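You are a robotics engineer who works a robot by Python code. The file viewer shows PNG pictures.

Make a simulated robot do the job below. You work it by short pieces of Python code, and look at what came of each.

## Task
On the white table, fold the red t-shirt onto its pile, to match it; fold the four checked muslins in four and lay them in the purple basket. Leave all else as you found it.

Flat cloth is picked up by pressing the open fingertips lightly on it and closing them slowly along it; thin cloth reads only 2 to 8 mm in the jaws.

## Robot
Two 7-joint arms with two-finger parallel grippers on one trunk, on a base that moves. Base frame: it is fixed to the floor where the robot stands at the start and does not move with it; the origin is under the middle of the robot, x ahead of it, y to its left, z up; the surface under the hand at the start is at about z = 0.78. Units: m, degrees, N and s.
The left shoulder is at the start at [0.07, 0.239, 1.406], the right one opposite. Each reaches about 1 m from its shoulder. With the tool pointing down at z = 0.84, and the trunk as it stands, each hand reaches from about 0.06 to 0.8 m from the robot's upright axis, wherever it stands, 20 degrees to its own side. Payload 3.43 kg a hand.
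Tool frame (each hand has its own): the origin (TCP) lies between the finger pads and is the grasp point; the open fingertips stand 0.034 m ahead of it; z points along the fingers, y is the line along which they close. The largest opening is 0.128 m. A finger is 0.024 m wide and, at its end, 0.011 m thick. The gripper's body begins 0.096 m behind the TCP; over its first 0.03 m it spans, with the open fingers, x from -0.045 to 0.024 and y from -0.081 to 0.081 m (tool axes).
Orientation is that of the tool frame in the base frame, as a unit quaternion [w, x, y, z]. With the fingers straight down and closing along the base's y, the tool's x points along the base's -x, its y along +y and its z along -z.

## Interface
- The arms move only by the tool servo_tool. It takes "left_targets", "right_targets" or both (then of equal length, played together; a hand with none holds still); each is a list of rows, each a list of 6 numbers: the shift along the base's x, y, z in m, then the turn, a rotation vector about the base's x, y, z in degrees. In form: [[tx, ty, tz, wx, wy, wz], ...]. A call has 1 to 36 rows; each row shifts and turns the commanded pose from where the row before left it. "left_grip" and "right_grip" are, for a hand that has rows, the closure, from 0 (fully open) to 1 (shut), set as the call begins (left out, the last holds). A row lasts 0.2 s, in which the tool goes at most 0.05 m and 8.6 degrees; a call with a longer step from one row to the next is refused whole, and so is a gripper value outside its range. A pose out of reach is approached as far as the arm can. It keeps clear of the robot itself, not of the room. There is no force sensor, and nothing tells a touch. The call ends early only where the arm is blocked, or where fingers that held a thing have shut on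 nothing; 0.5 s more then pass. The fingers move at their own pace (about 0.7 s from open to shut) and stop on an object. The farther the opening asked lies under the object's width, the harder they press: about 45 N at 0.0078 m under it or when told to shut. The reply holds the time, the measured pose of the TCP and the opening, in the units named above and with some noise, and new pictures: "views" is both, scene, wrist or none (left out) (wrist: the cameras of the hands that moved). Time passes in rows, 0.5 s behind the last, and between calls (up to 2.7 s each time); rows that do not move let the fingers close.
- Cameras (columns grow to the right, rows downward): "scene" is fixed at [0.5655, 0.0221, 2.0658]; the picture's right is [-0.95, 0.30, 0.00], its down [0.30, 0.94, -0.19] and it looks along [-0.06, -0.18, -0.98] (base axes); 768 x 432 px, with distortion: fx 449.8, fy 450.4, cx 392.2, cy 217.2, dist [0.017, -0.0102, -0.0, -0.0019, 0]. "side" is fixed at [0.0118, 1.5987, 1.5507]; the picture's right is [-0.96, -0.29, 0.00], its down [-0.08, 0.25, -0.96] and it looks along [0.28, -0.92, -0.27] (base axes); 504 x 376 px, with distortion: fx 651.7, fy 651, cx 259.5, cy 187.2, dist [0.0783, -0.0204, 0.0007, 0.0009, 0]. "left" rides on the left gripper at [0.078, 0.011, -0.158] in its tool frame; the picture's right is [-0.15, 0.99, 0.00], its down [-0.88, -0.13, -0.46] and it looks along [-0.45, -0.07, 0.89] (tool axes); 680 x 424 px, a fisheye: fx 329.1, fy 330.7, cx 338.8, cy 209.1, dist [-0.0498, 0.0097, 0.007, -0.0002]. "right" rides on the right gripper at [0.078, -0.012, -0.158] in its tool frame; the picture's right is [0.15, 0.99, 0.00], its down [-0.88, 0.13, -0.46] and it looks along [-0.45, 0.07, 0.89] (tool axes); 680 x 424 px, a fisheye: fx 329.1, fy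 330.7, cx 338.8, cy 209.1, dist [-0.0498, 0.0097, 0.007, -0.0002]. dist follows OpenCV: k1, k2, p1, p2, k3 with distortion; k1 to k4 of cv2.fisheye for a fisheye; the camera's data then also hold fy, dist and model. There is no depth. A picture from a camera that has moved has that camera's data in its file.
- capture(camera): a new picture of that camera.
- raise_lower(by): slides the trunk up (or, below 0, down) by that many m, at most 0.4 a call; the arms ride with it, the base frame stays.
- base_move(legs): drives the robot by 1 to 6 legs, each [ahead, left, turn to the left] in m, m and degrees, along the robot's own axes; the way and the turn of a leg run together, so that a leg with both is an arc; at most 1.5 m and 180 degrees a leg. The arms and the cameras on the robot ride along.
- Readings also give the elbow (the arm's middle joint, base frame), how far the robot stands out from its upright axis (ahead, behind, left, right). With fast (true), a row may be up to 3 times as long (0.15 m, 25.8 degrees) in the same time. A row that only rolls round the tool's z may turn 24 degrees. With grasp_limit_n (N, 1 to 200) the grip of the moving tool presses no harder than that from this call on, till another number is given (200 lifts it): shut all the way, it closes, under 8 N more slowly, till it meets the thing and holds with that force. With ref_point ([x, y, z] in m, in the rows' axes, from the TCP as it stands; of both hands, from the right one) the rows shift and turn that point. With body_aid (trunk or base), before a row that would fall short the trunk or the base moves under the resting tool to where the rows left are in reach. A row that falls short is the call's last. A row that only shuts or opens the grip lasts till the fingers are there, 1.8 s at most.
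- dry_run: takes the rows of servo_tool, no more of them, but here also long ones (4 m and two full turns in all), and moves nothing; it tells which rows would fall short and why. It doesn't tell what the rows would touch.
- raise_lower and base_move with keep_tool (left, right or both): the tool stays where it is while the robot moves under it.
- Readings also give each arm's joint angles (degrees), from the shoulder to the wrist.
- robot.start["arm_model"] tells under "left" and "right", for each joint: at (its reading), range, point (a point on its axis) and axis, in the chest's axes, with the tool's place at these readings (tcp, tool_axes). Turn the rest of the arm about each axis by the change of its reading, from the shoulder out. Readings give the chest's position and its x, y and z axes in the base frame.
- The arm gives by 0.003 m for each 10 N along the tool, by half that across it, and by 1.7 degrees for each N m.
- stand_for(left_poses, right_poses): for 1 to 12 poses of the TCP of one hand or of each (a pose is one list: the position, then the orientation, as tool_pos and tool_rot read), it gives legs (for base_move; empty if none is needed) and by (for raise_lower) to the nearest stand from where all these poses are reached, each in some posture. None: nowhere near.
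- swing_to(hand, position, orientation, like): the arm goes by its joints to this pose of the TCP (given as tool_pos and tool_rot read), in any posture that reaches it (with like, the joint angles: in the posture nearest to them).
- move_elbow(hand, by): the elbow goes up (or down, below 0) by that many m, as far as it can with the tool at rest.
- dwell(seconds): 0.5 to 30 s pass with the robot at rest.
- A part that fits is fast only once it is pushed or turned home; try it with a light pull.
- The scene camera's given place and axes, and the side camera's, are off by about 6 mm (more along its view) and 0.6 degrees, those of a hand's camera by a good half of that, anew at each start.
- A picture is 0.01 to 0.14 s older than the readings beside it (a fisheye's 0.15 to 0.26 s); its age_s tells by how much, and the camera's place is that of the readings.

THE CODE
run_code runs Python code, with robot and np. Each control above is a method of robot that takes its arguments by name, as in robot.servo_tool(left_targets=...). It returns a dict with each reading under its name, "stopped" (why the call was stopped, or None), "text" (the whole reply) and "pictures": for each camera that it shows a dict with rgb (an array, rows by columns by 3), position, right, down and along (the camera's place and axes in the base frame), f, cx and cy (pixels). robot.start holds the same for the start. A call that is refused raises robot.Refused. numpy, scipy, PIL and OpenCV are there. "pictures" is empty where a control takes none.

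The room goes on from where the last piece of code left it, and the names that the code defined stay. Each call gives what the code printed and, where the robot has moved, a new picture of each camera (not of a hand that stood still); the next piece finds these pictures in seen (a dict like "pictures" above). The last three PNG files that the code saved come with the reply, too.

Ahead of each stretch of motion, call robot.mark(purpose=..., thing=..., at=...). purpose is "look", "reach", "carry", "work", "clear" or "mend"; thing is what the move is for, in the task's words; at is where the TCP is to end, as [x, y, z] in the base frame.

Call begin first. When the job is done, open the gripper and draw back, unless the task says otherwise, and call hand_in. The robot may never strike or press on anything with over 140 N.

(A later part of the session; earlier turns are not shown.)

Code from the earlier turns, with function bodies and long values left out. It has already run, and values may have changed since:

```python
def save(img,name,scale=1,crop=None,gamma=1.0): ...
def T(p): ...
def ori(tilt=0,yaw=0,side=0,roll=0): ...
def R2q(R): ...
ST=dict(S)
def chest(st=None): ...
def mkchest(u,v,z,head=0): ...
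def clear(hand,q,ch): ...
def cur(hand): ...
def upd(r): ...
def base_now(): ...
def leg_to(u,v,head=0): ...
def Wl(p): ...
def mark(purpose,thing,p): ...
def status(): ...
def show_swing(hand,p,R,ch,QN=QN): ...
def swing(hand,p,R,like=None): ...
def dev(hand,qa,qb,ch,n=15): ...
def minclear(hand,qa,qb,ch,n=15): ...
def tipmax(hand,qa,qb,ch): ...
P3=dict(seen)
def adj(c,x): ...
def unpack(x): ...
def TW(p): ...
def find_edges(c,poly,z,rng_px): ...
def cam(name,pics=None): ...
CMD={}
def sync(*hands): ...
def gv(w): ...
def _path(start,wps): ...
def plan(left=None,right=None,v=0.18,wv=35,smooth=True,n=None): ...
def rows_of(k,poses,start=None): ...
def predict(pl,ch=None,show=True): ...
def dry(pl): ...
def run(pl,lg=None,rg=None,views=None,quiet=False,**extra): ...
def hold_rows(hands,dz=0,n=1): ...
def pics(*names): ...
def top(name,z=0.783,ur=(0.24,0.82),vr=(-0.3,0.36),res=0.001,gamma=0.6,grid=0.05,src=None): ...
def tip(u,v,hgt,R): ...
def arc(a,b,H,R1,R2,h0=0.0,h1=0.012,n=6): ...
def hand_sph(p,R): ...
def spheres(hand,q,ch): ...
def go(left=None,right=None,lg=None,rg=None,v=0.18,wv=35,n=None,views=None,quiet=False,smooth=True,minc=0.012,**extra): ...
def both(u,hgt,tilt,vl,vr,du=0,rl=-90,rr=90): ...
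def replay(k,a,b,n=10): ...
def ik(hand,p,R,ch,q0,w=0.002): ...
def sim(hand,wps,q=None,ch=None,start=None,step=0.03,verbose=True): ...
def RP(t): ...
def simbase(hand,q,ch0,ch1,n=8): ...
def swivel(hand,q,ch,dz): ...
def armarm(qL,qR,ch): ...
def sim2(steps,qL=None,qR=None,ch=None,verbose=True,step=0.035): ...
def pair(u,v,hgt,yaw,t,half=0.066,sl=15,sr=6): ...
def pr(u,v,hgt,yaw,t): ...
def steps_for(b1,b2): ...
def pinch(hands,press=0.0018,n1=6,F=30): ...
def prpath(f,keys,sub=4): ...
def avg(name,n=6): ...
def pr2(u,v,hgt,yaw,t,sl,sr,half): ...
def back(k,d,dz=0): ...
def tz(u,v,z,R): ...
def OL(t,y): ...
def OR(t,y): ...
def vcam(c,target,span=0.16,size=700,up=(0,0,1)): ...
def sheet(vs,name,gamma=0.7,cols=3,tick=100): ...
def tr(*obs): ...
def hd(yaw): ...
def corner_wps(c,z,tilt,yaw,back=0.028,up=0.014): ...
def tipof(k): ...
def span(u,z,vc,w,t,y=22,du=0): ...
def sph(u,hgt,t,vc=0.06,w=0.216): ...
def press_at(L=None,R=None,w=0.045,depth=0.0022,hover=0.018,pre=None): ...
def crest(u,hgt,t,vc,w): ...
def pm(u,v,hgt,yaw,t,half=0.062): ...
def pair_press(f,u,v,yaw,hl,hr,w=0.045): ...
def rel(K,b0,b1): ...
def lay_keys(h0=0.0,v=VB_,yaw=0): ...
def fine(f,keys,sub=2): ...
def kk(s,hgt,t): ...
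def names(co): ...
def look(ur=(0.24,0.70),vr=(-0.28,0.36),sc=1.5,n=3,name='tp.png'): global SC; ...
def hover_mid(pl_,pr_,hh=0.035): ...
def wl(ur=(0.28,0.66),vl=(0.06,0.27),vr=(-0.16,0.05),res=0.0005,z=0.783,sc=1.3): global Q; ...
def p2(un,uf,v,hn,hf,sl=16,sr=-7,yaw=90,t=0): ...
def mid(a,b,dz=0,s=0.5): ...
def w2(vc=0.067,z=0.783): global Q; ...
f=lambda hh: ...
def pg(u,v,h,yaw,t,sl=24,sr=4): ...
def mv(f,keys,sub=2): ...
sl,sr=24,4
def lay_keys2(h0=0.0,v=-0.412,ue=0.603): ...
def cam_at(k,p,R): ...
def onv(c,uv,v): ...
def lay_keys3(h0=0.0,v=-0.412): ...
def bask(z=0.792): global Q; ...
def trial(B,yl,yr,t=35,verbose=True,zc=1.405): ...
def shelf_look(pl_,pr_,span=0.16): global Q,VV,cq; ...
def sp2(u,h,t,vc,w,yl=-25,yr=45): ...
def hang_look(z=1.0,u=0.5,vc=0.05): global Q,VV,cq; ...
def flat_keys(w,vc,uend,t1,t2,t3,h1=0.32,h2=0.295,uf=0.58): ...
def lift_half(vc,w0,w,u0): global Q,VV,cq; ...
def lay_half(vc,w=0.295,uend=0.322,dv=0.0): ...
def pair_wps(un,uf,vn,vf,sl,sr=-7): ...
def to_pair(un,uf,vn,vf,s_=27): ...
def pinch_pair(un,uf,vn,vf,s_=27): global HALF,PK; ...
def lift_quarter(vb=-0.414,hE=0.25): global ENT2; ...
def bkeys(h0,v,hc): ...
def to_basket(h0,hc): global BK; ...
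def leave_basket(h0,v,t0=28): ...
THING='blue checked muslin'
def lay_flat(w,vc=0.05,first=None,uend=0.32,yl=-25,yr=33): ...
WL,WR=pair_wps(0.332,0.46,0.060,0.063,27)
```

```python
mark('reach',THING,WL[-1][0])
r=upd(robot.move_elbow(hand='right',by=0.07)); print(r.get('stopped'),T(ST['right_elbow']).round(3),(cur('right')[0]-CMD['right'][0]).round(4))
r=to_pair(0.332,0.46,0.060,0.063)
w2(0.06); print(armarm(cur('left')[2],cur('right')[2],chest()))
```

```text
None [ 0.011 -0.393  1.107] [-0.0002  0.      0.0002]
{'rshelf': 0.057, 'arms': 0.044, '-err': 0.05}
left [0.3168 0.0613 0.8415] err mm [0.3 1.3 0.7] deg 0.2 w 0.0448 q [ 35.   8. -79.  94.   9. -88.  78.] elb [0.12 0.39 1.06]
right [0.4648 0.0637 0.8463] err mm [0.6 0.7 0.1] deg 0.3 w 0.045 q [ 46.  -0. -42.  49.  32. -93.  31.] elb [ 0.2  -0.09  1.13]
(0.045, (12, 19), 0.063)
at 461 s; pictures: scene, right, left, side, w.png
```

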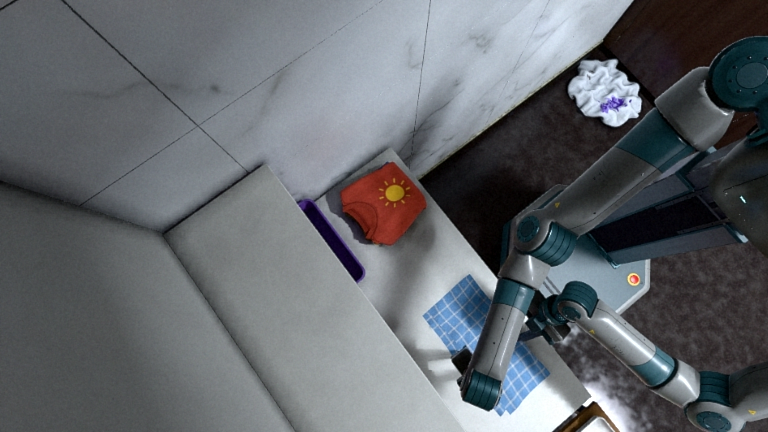

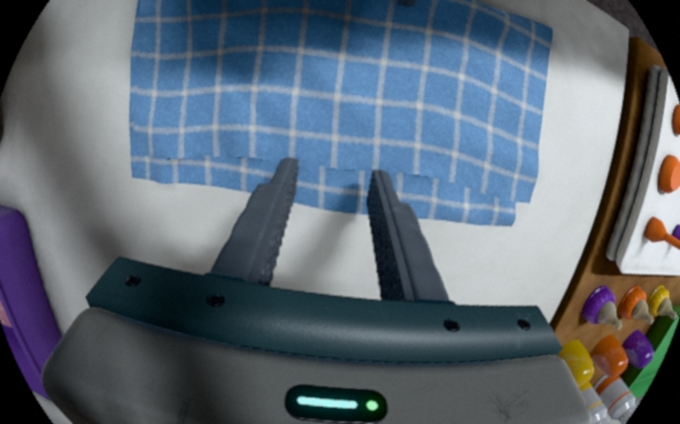

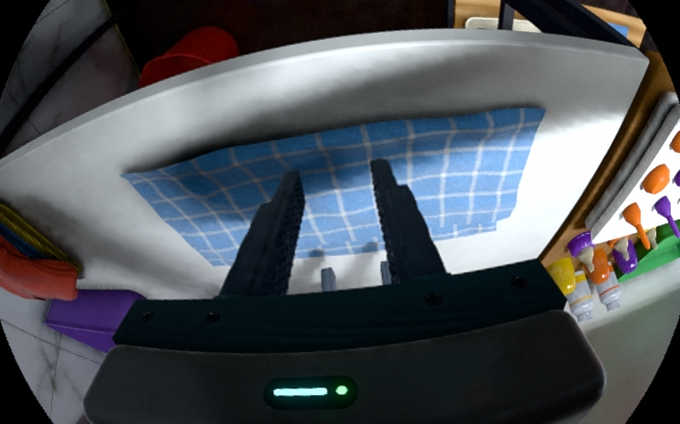

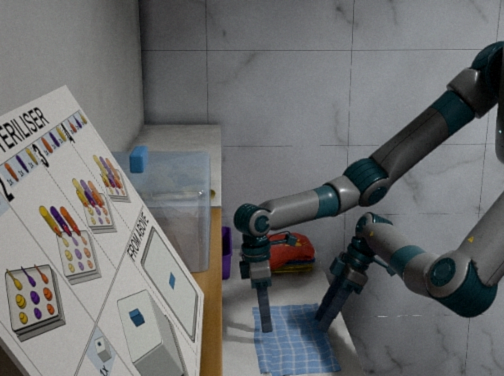

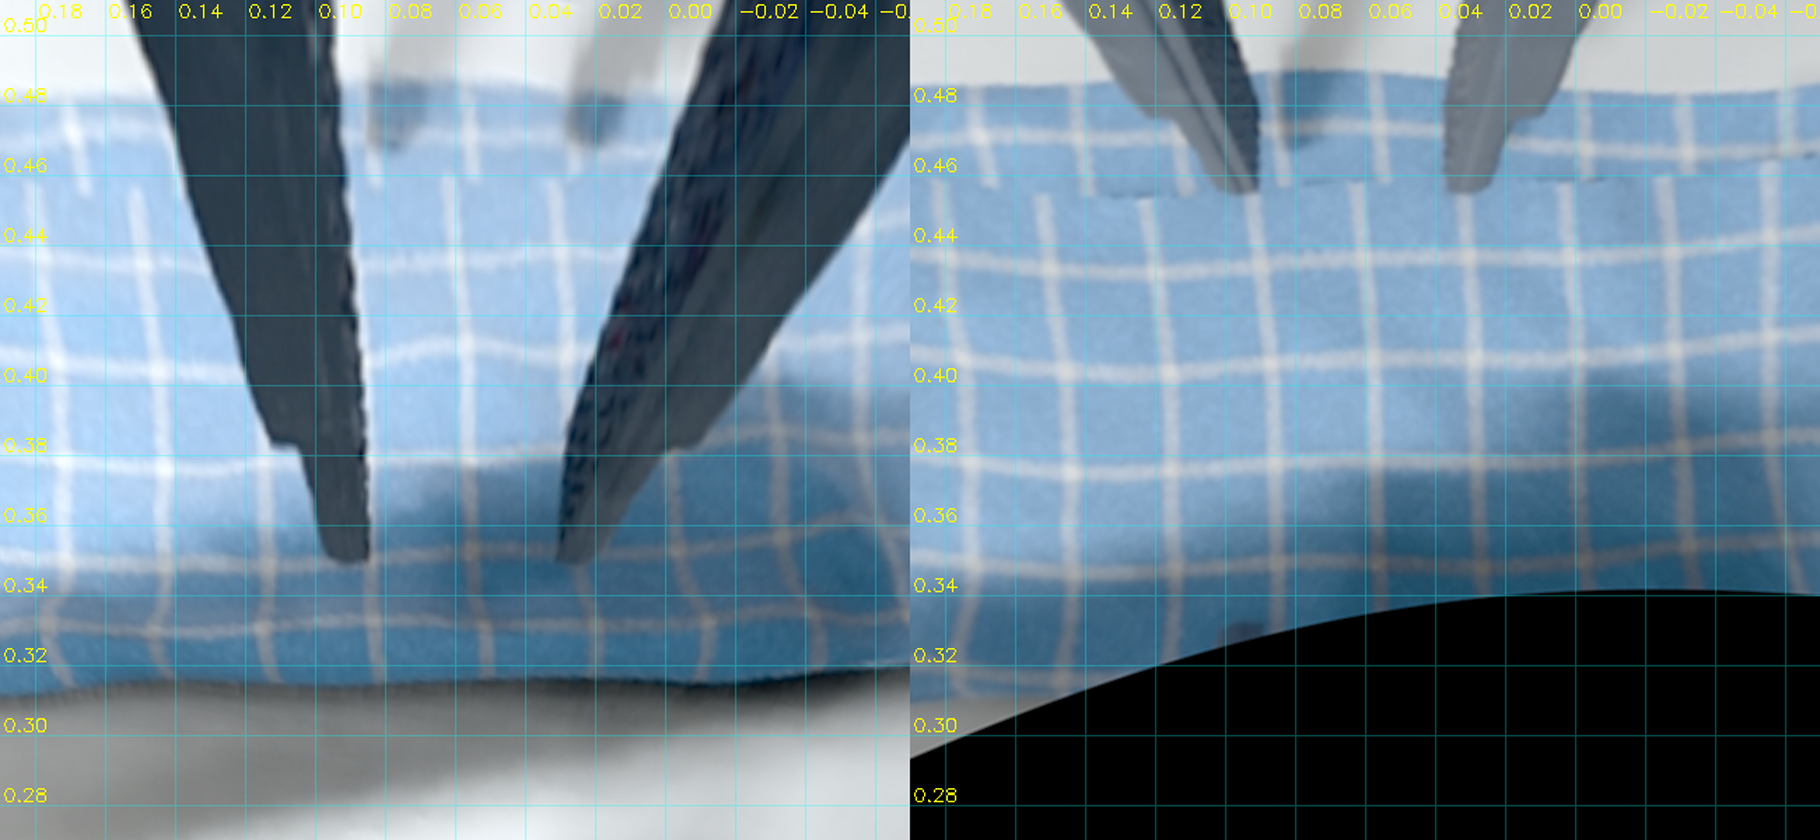

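```python
pinch_pair(0.329,0.457,0.059,0.063)
w2(0.06)
```

```text
{'arms': 0.045, 'body': 0.057, '-err': 0.05}
left [0.3137 0.0602 0.8172] err mm [0.1 1.2 1.4] deg 0.2 w 0.0448 q [ 34.   8. -79.  91.   7. -85.  78.] elb [0.11 0.38 1.05]
right [0.4619 0.0634 0.8163] err mm [0.7 0.4 1.9] deg 0.2 w 0.045 q [ 46.  -2. -43.  44.  32. -88.  29.] elb [ 0.19 -0.09  1.13]
mid [0.0025, 0.003]
left [0.3138 0.0605 0.8174] err mm [0.2 1.5 0.6] deg 0.2 w 0.0025 q [ 33.   8. -79.  91.   7. -85.  78.] elb [0.11 0.38 1.05]
right [0.4617 0.0631 0.8165] err mm [0.5 0.1 1. ] deg 0.1 w 0.0023 q [ 46.  -1. -43.  44.  32. -89.  29.] elb [ 0.19 -0.09  1.12]
at 468 s; pictures: scene, right, left, side, w.png
```

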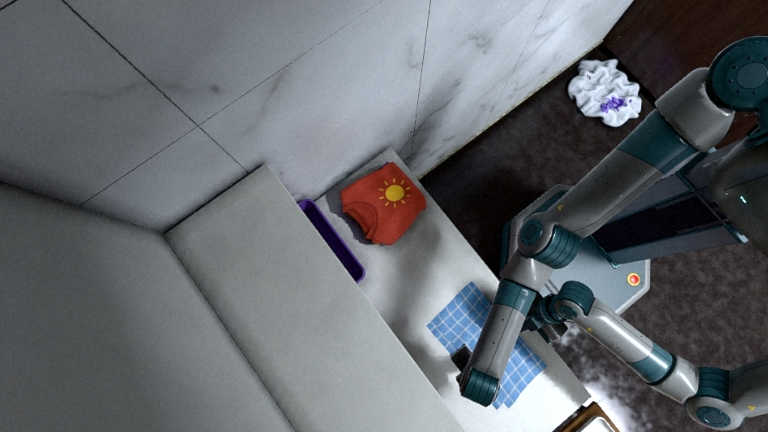

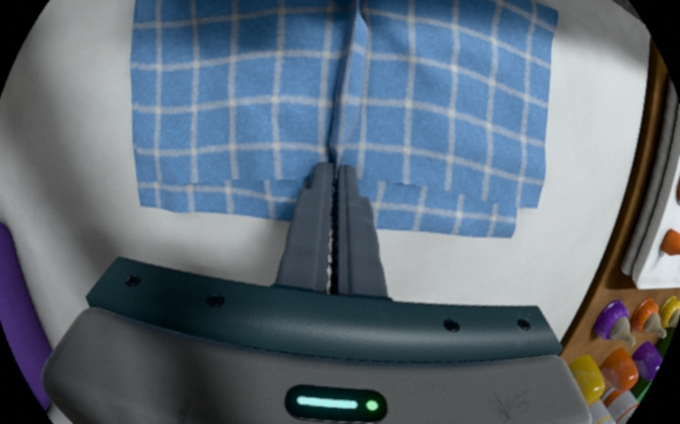

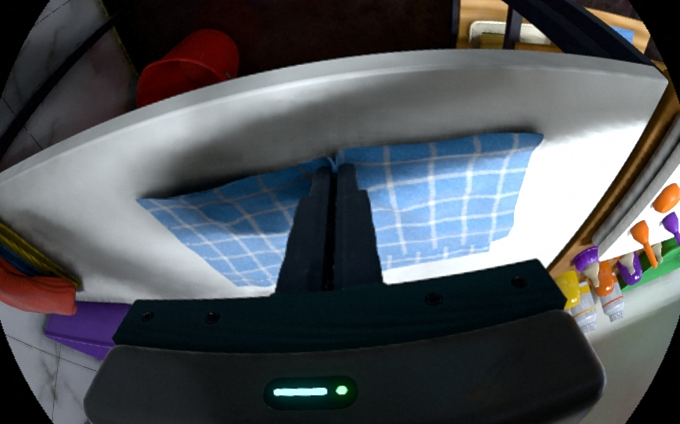

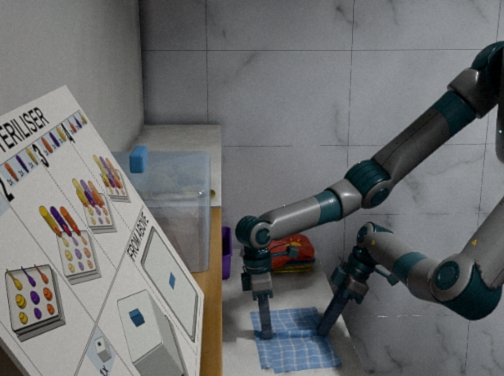

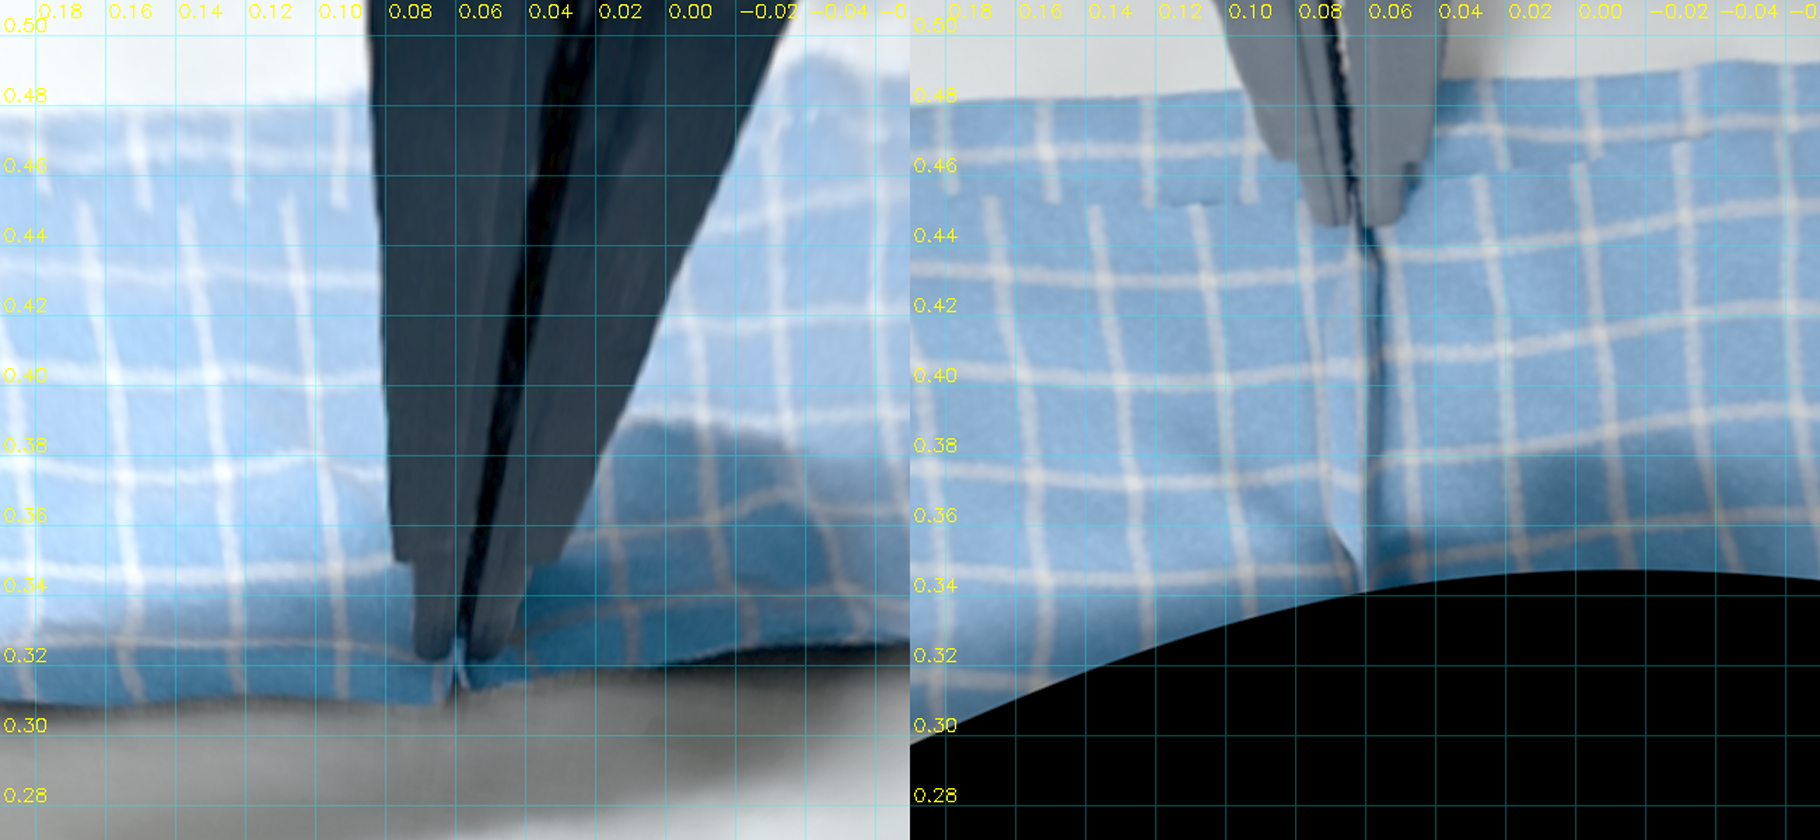

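```python
r=lift_quarter(vb=-0.408,hE=0.25)
```

```text
{'rshelf': 0.043, 'arms': 0.035, 'body': 0.05, '-err': 0.05}
left [ 0.4317 -0.0039  1.051 ] err mm [0.5 1.2 0.7] deg 0.3 w 0.0025 q [  70.    3. -105.  101.    9.  -88.   27.] elb [0.27 0.35 1.25]
right [ 0.4773 -0.1366  1.0528] err mm [0.6 0.4 0.8] deg 0.3 w 0.0023 q [ 14.  13.  -1. 115.  23. -73.  81.] elb [ 0.   -0.22  1.01]
at 473 s; pictures: scene, right, left, side
```

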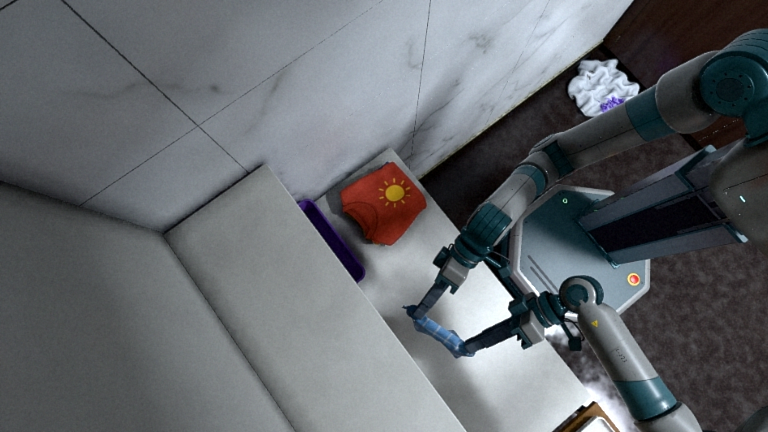

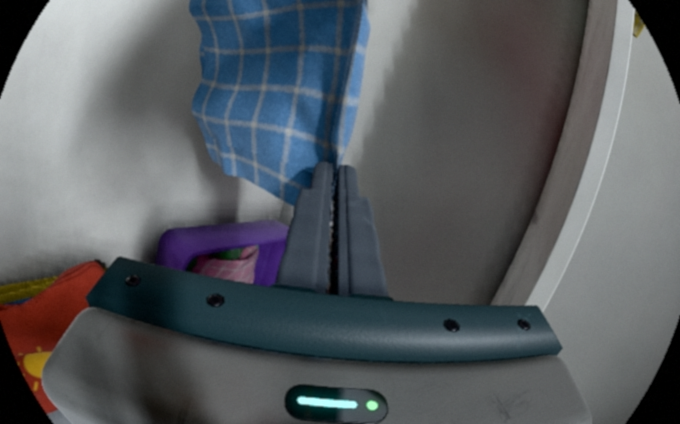

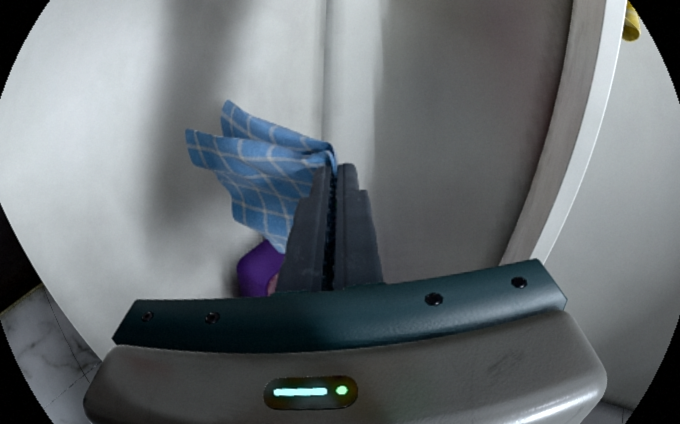

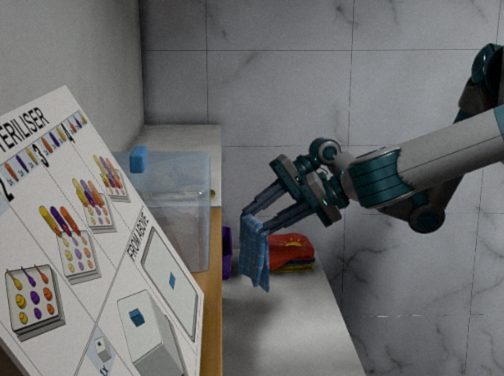

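```python
to_basket(0.022,0.045)
```

```text
{'lshelf': 0.029, 'lbasket': 0.043, 'lpile': 0.042, 'rshelf': 0.03, 'rwall': 0.044, 'rbasket': 0.056, 'rpile': 0.047, 'arms': 0.035, 'body': 0.054, '-err': 0.05}
None [ -0.077   0.002 -19.9  ] [ 0.499 -0.343  1.034] [ 0.499 -0.472  1.034]
{'lshelf': 0.027, 'lbasket': 0.043, 'lpile': 0.042, 'rshelf': 0.03, 'rwall': 0.044, 'rbasket': 0.056, 'rpile': 0.047, 'arms': 0.035, 'body': 0.053, '-err': 0.05}
clearance {('left', 'shelf'): 0.027, ('right', 'shelf'): 0.031}
left [ 0.7429 -0.3309  0.9705] err mm [ 0.  -0.8 -0.6] deg 0.3 w 0.0025 q [  66.   -1. -110.   46.  -11.  -44.   34.] elb [0.42 0.03 1.22]
right [ 0.7403 -0.4703  0.9721] err mm [ 0.2 -0.7 -0. ] deg 0.2 w 0.0023 q [ 42.   4. -13.  46.  38. -18.  60.] elb [ 0.19 -0.37  1.11]
at 482 s; pictures: scene, right, left, side, lr.png
```

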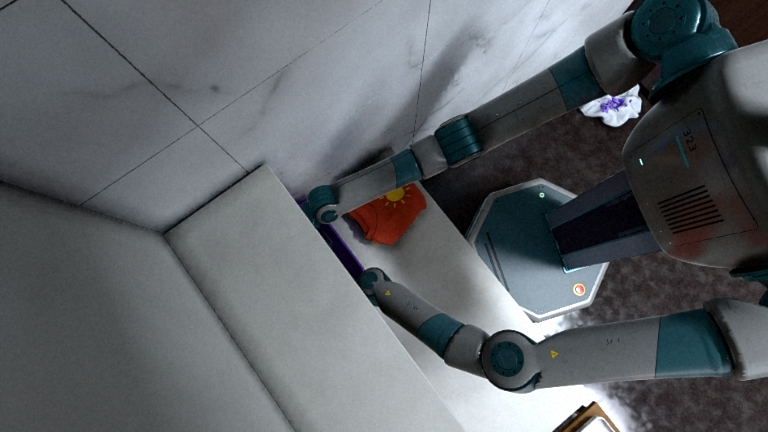

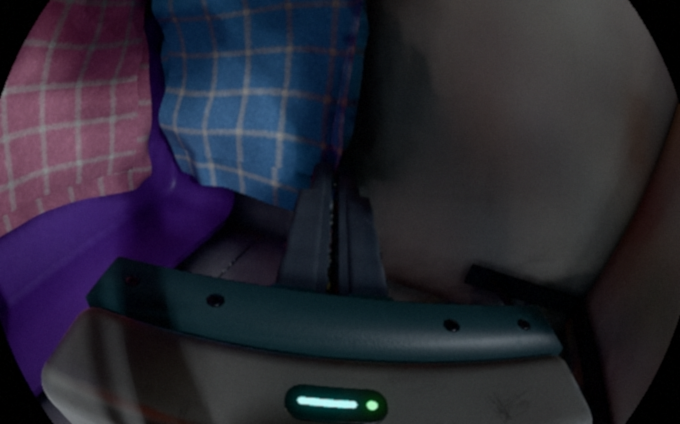

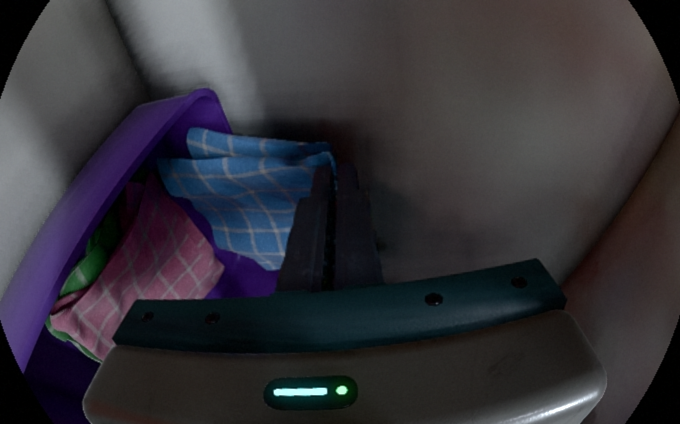

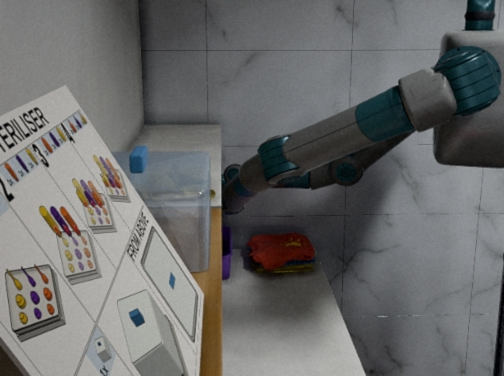

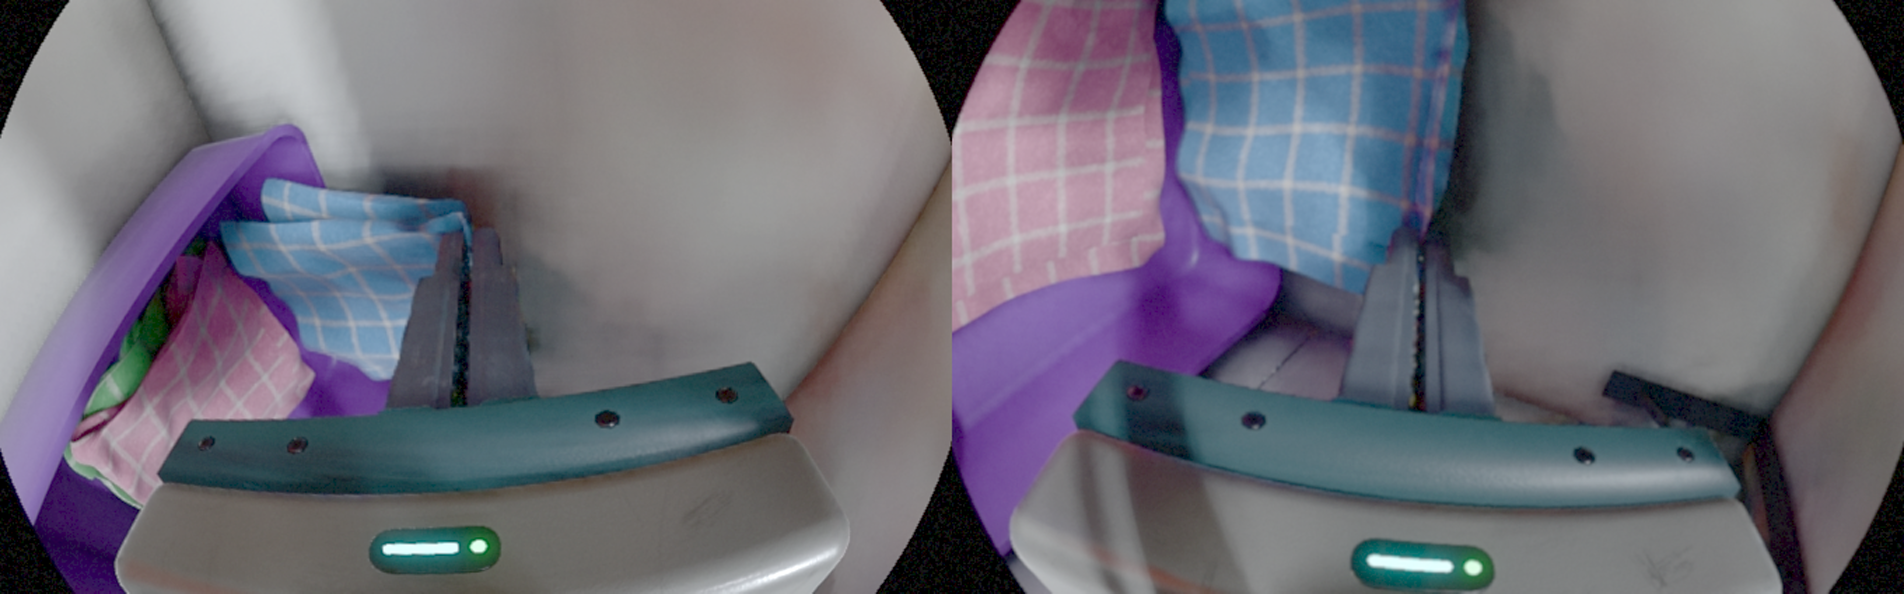

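```python
r=go(**prpath(pg,BK[4:],2),v=0.10,wv=28)
bask(0.812)
```

```text
clearance {('left', 'shelf'): 0.031}
left [ 0.5946 -0.3311  0.8499] err mm [-0.4 -1.  -0.2] deg 0.3 w 0.0025 q [  64.    1. -108.   58.   33.  -40.   16.] elb [0.42 0.05 1.21]
right [ 0.5935 -0.47    0.852 ] err mm [-0.  -0.3 -0.6] deg 0.3 w 0.0023 q [ 33.   5. -10.  61.  14. -63.  77.] elb [ 0.14 -0.37  1.07]
at 485 s; pictures: scene, right, left, side, lr.png, w.png
```

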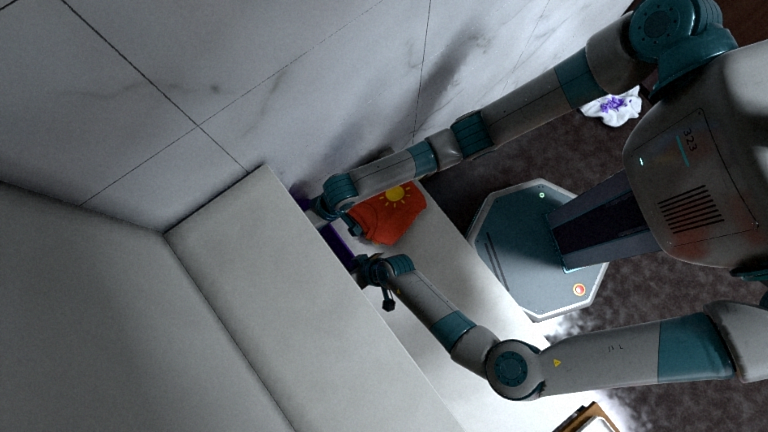

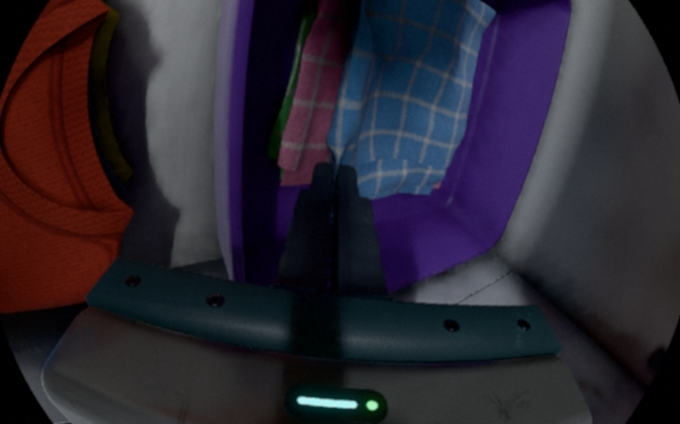

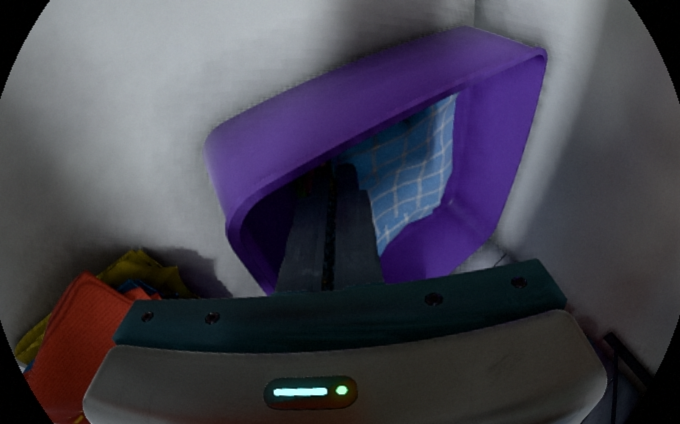

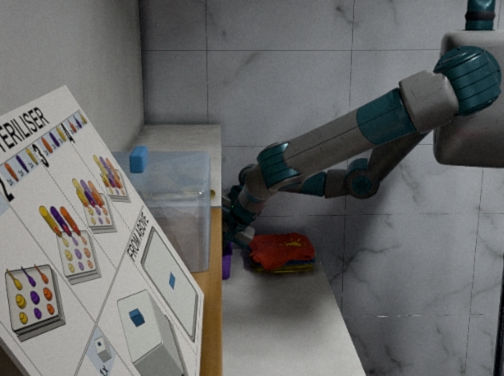

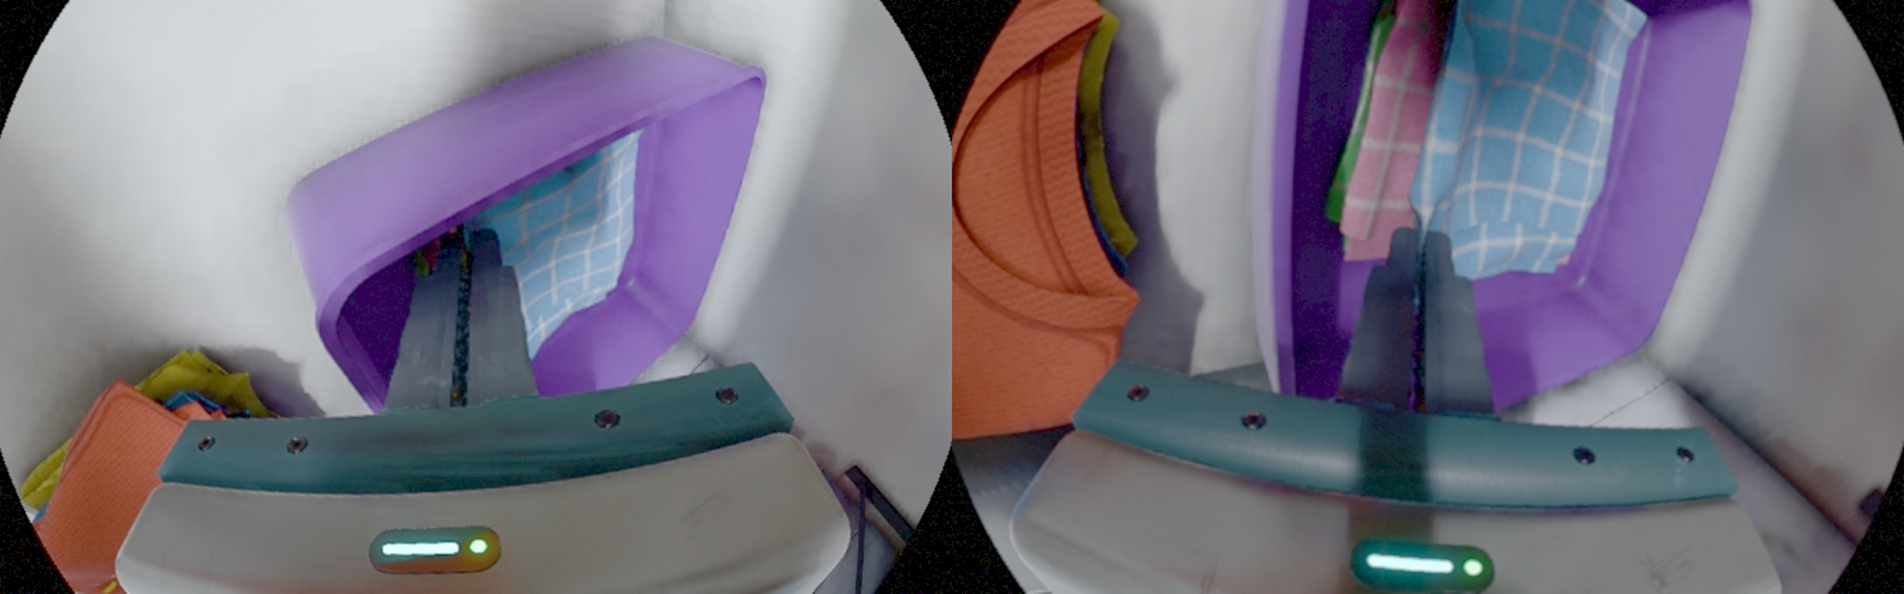

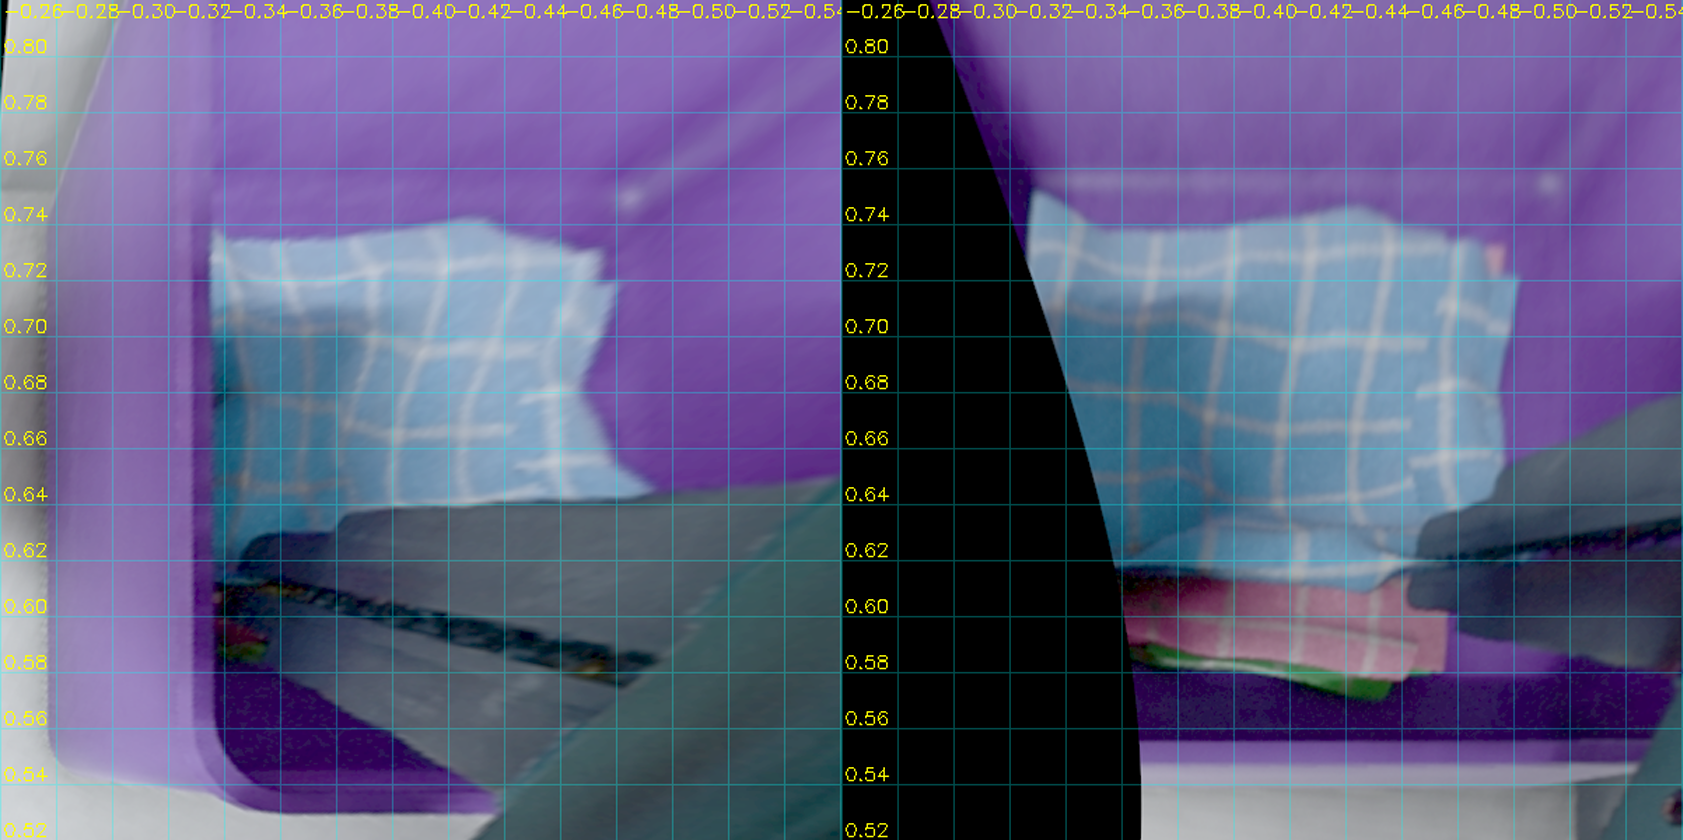

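```python
def leave_basket(h0,v,t0=28,ue=0.611):
    a=pg(ue,v,0.019+h0,0,t0,sl,sr)
    if np.linalg.norm(a[0][0]-CMD['left'][0])>0.005: go(left=[a[0]],right=[a[1]],v=0.04,quiet=True)
    mark('clear',THING,pg(0.56,v,0.19,0,50)[0][0])
    run({'left':[a[0],a[0]],'right':[a[1],a[1]]},lg=max(0.015,ST['left_width']+0.011),rg=max(0.015,ST['right_width']+0.011),quiet=True)
    ks=[(ue,v,0.019+h0,0,t0,sl,sr),(ue-0.011,v,0.055+h0,0,t0,sl,sr),(0.588,v,0.115+0.5*h0,0,38,sl,sr),(0.56,v,0.19,0,50,sl,sr)]
    q,w=sim2(mv(pg,ks,2),verbose=False); print({a_:b for a_,b in w.items() if b<0.05}); assert min(w.values())>0.015
    return go(**prpath(pg,ks,2),v=0.13)
r=leave_basket(0.017,-0.408,t0=30,ue=0.604)
bask(0.808)
```

```text
{'lshelf': 0.048, 'lpile': 0.048, 'rwall': 0.043, 'arms': 0.035}
left [ 0.5356 -0.3305  0.9924] err mm [-0.6 -0.4 -0.1] deg 0.1 w 0.0144 q [  72.    5. -110.   90.   13.  -71.   32.] elb [0.45 0.07 1.26]
right [ 0.5341 -0.47    0.9946] err mm [ 0.  -0.4  0.3] deg 0.1 w 0.0152 q [ 20.  10.  -5.  99.  19. -68.  80.] elb [ 0.05 -0.37  1.02]
at 489 s; pictures: scene, right, left, side, lr.png, w.png
```

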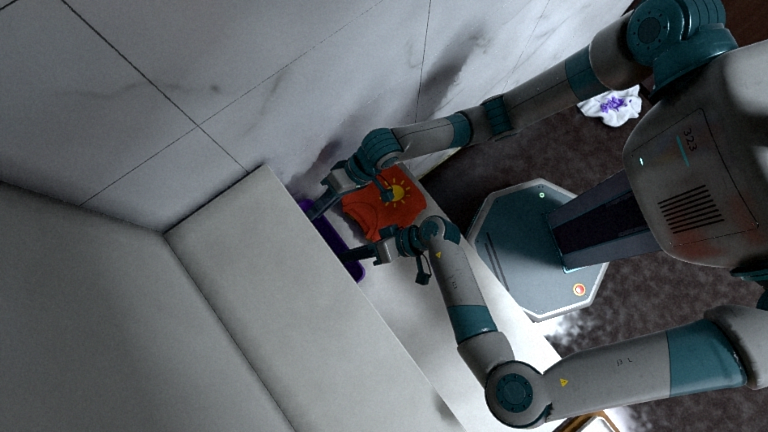

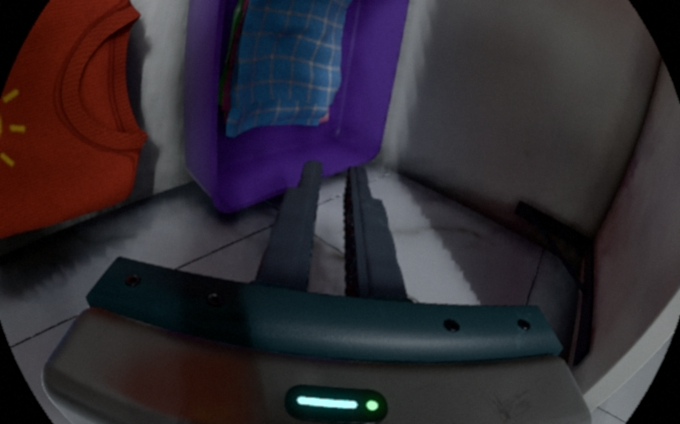

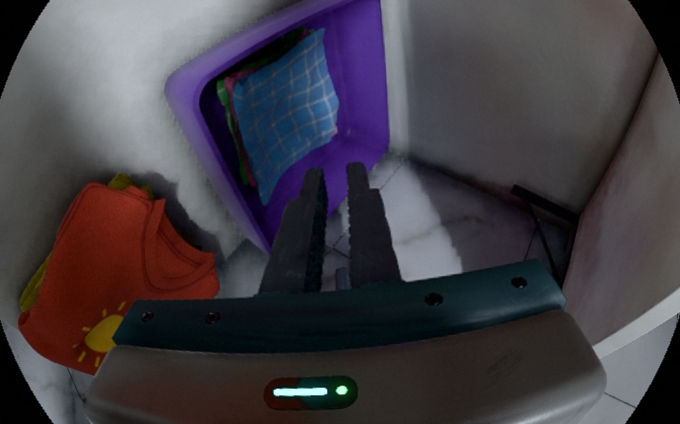

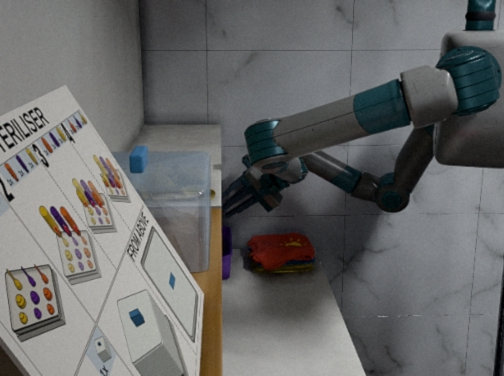

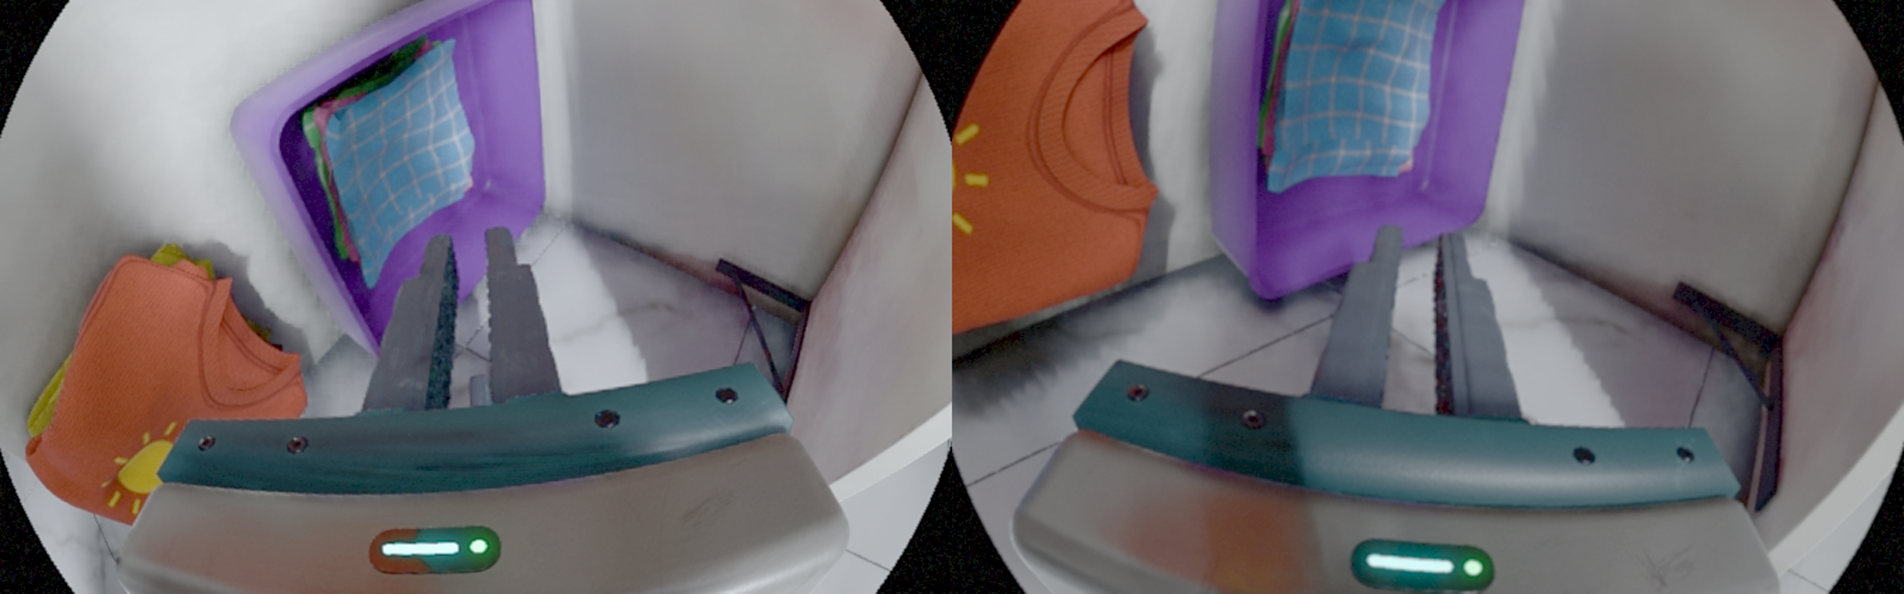

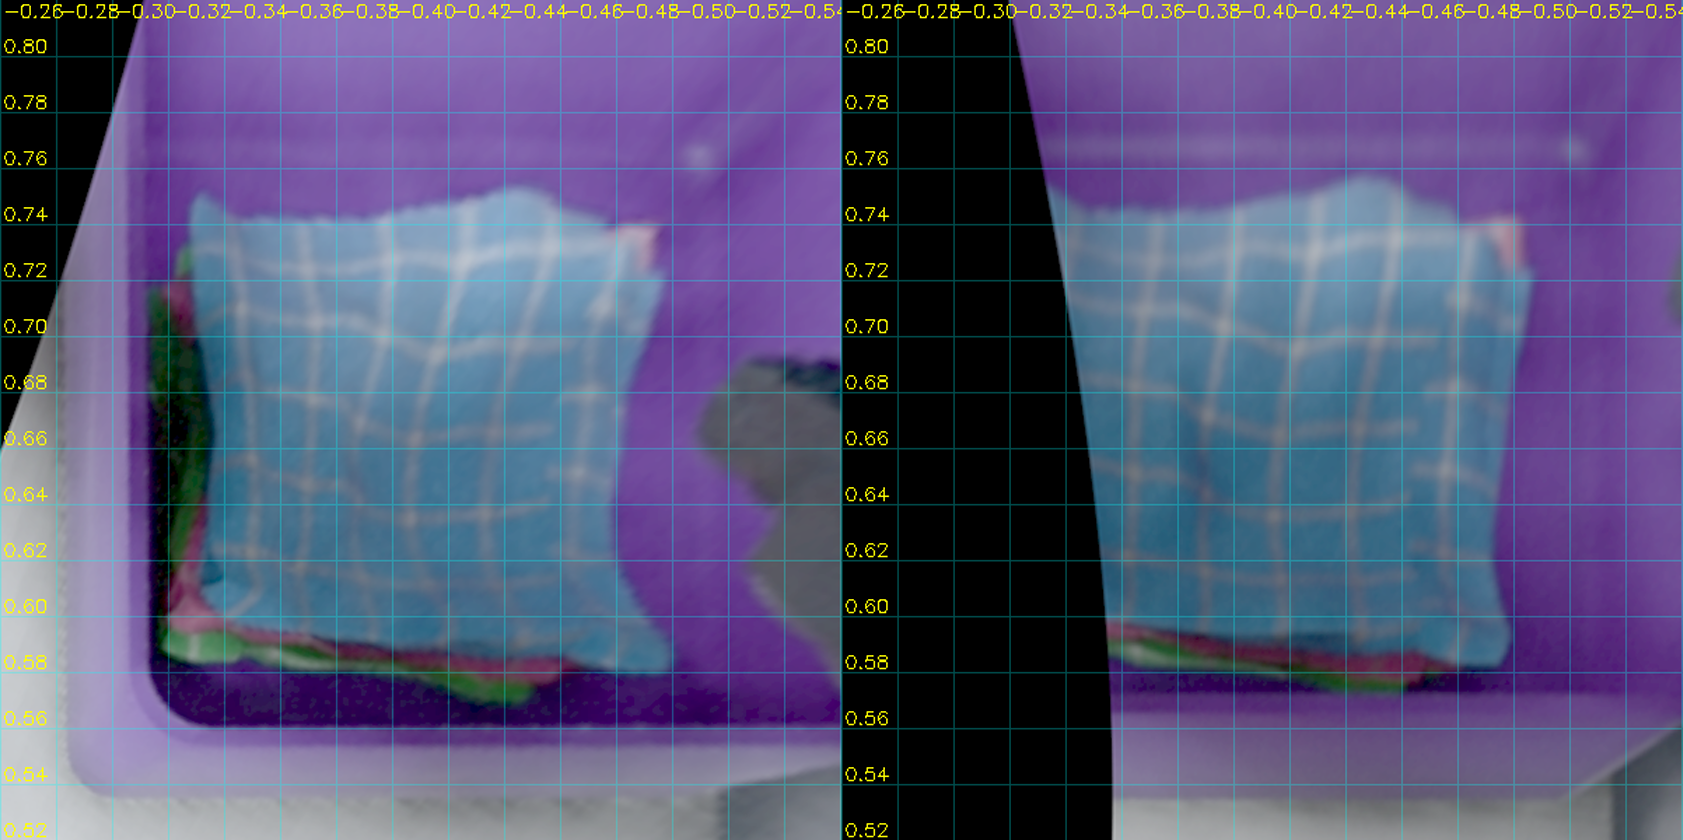

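```python
THING='yellow checked muslin'
save(top('left',z=1.21,src=P3,ur=(0.52,0.82),vr=(0.05,0.45),res=0.0005,grid=0.05,gamma=0.8),'tp.png',scale=1.4)
cL=np.array([0.595,0.283]); cR=np.array([0.62,0.148])
def trialY(yl,yr,t=35,verbose=True):
    hl=tz(cL[0]-0.03,cL[1],1.265,ori(t-1,yl)); hr=tz(cR[0]-0.035,cR[1]-0.025,1.265,ori(t-1,yr))
    WL=[tz(0.47,0.07,1.09,ori(50,-15,0,-62)),tz(0.48,0.21,1.22,ori(42,-8,0,-20)),hl]
    WR=[tz(0.48,-0.10,1.09,ori(50,15,0,-62)),tz(0.49,0.02,1.22,ori(42,25,0,-22)),hr]
    st=[('b',mkchest(-0.2,0.12,1.405,0),False)]+[('m',a,b) for a,b in zip(WL,WR)]+[('m',tz(*cL,1.205,ori(t,yl)),tz(*cR,1.205,ori(t,yr)))]
    q,w=sim2(st,verbose=verbose); print(yl,yr,{a_:b for a_,b in w.items() if b<0.06}); return WL,WR
trialY(-5,38); trialY(-15,30,verbose=False); trialY(0,45,verbose=False); trialY(-10,40,t=42,verbose=False)
```

```text
b L [0.48 0.02 1.  ] [  72    5 -110   90   13  -71   32] [0.27 0.36 1.26] R [ 0.53 -0.11  1.  ] [ 20  10  -5  99  19 -68  80] [ 0.04 -0.19  1.02] {'arms': 0.034, '_p': (4, 10)}
m L [0.44 0.08 1.11] [  81   17 -103  112   25  -77   32] [0.28 0.45 1.34] R [ 0.45 -0.11  1.11] [ 22  20 -11 121  23 -86  72] [ 0.05 -0.26  1.04] {}
m L [0.46 0.21 1.25] [ 85  33 -82 119  49 -87  56] [0.24 0.57 1.38] R [0.47 0.01 1.25] [  51   19  -30  116   38 -104   46] [ 0.2  -0.24  1.17] {}
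m L [0.55 0.28 1.29] [ 88  34 -74  97  62 -86  56] [0.24 0.57 1.4 ] R [0.57 0.11 1.29] [ 70   8 -39  82  48 -97  10] [ 0.28 -0.16  1.29] {}
m L [0.58 0.28 1.23] [ 83  33 -77  93  57 -79  54] [0.24 0.56 1.37] R [0.6  0.14 1.23] [ 67   6 -41  73  45 -87   6] [ 0.27 -0.14  1.27] {'llid': 0.025, 'arms': 0.029, '_p': (0, 8)}
-5 38 {'llid': 0.025, 'arms': 0.029, '-err': 0.05}
-15 30 {'llid': 0.009, 'arms': 0.032, '-err': 0.05}
0 45 {'llid': 0.033, 'arms': 0.034, '-err': 0.05}
-10 40 {'llid': 0.029, 'arms': 0.034, '-err': 0.05}
at 489 s; pictures: tp.png
```

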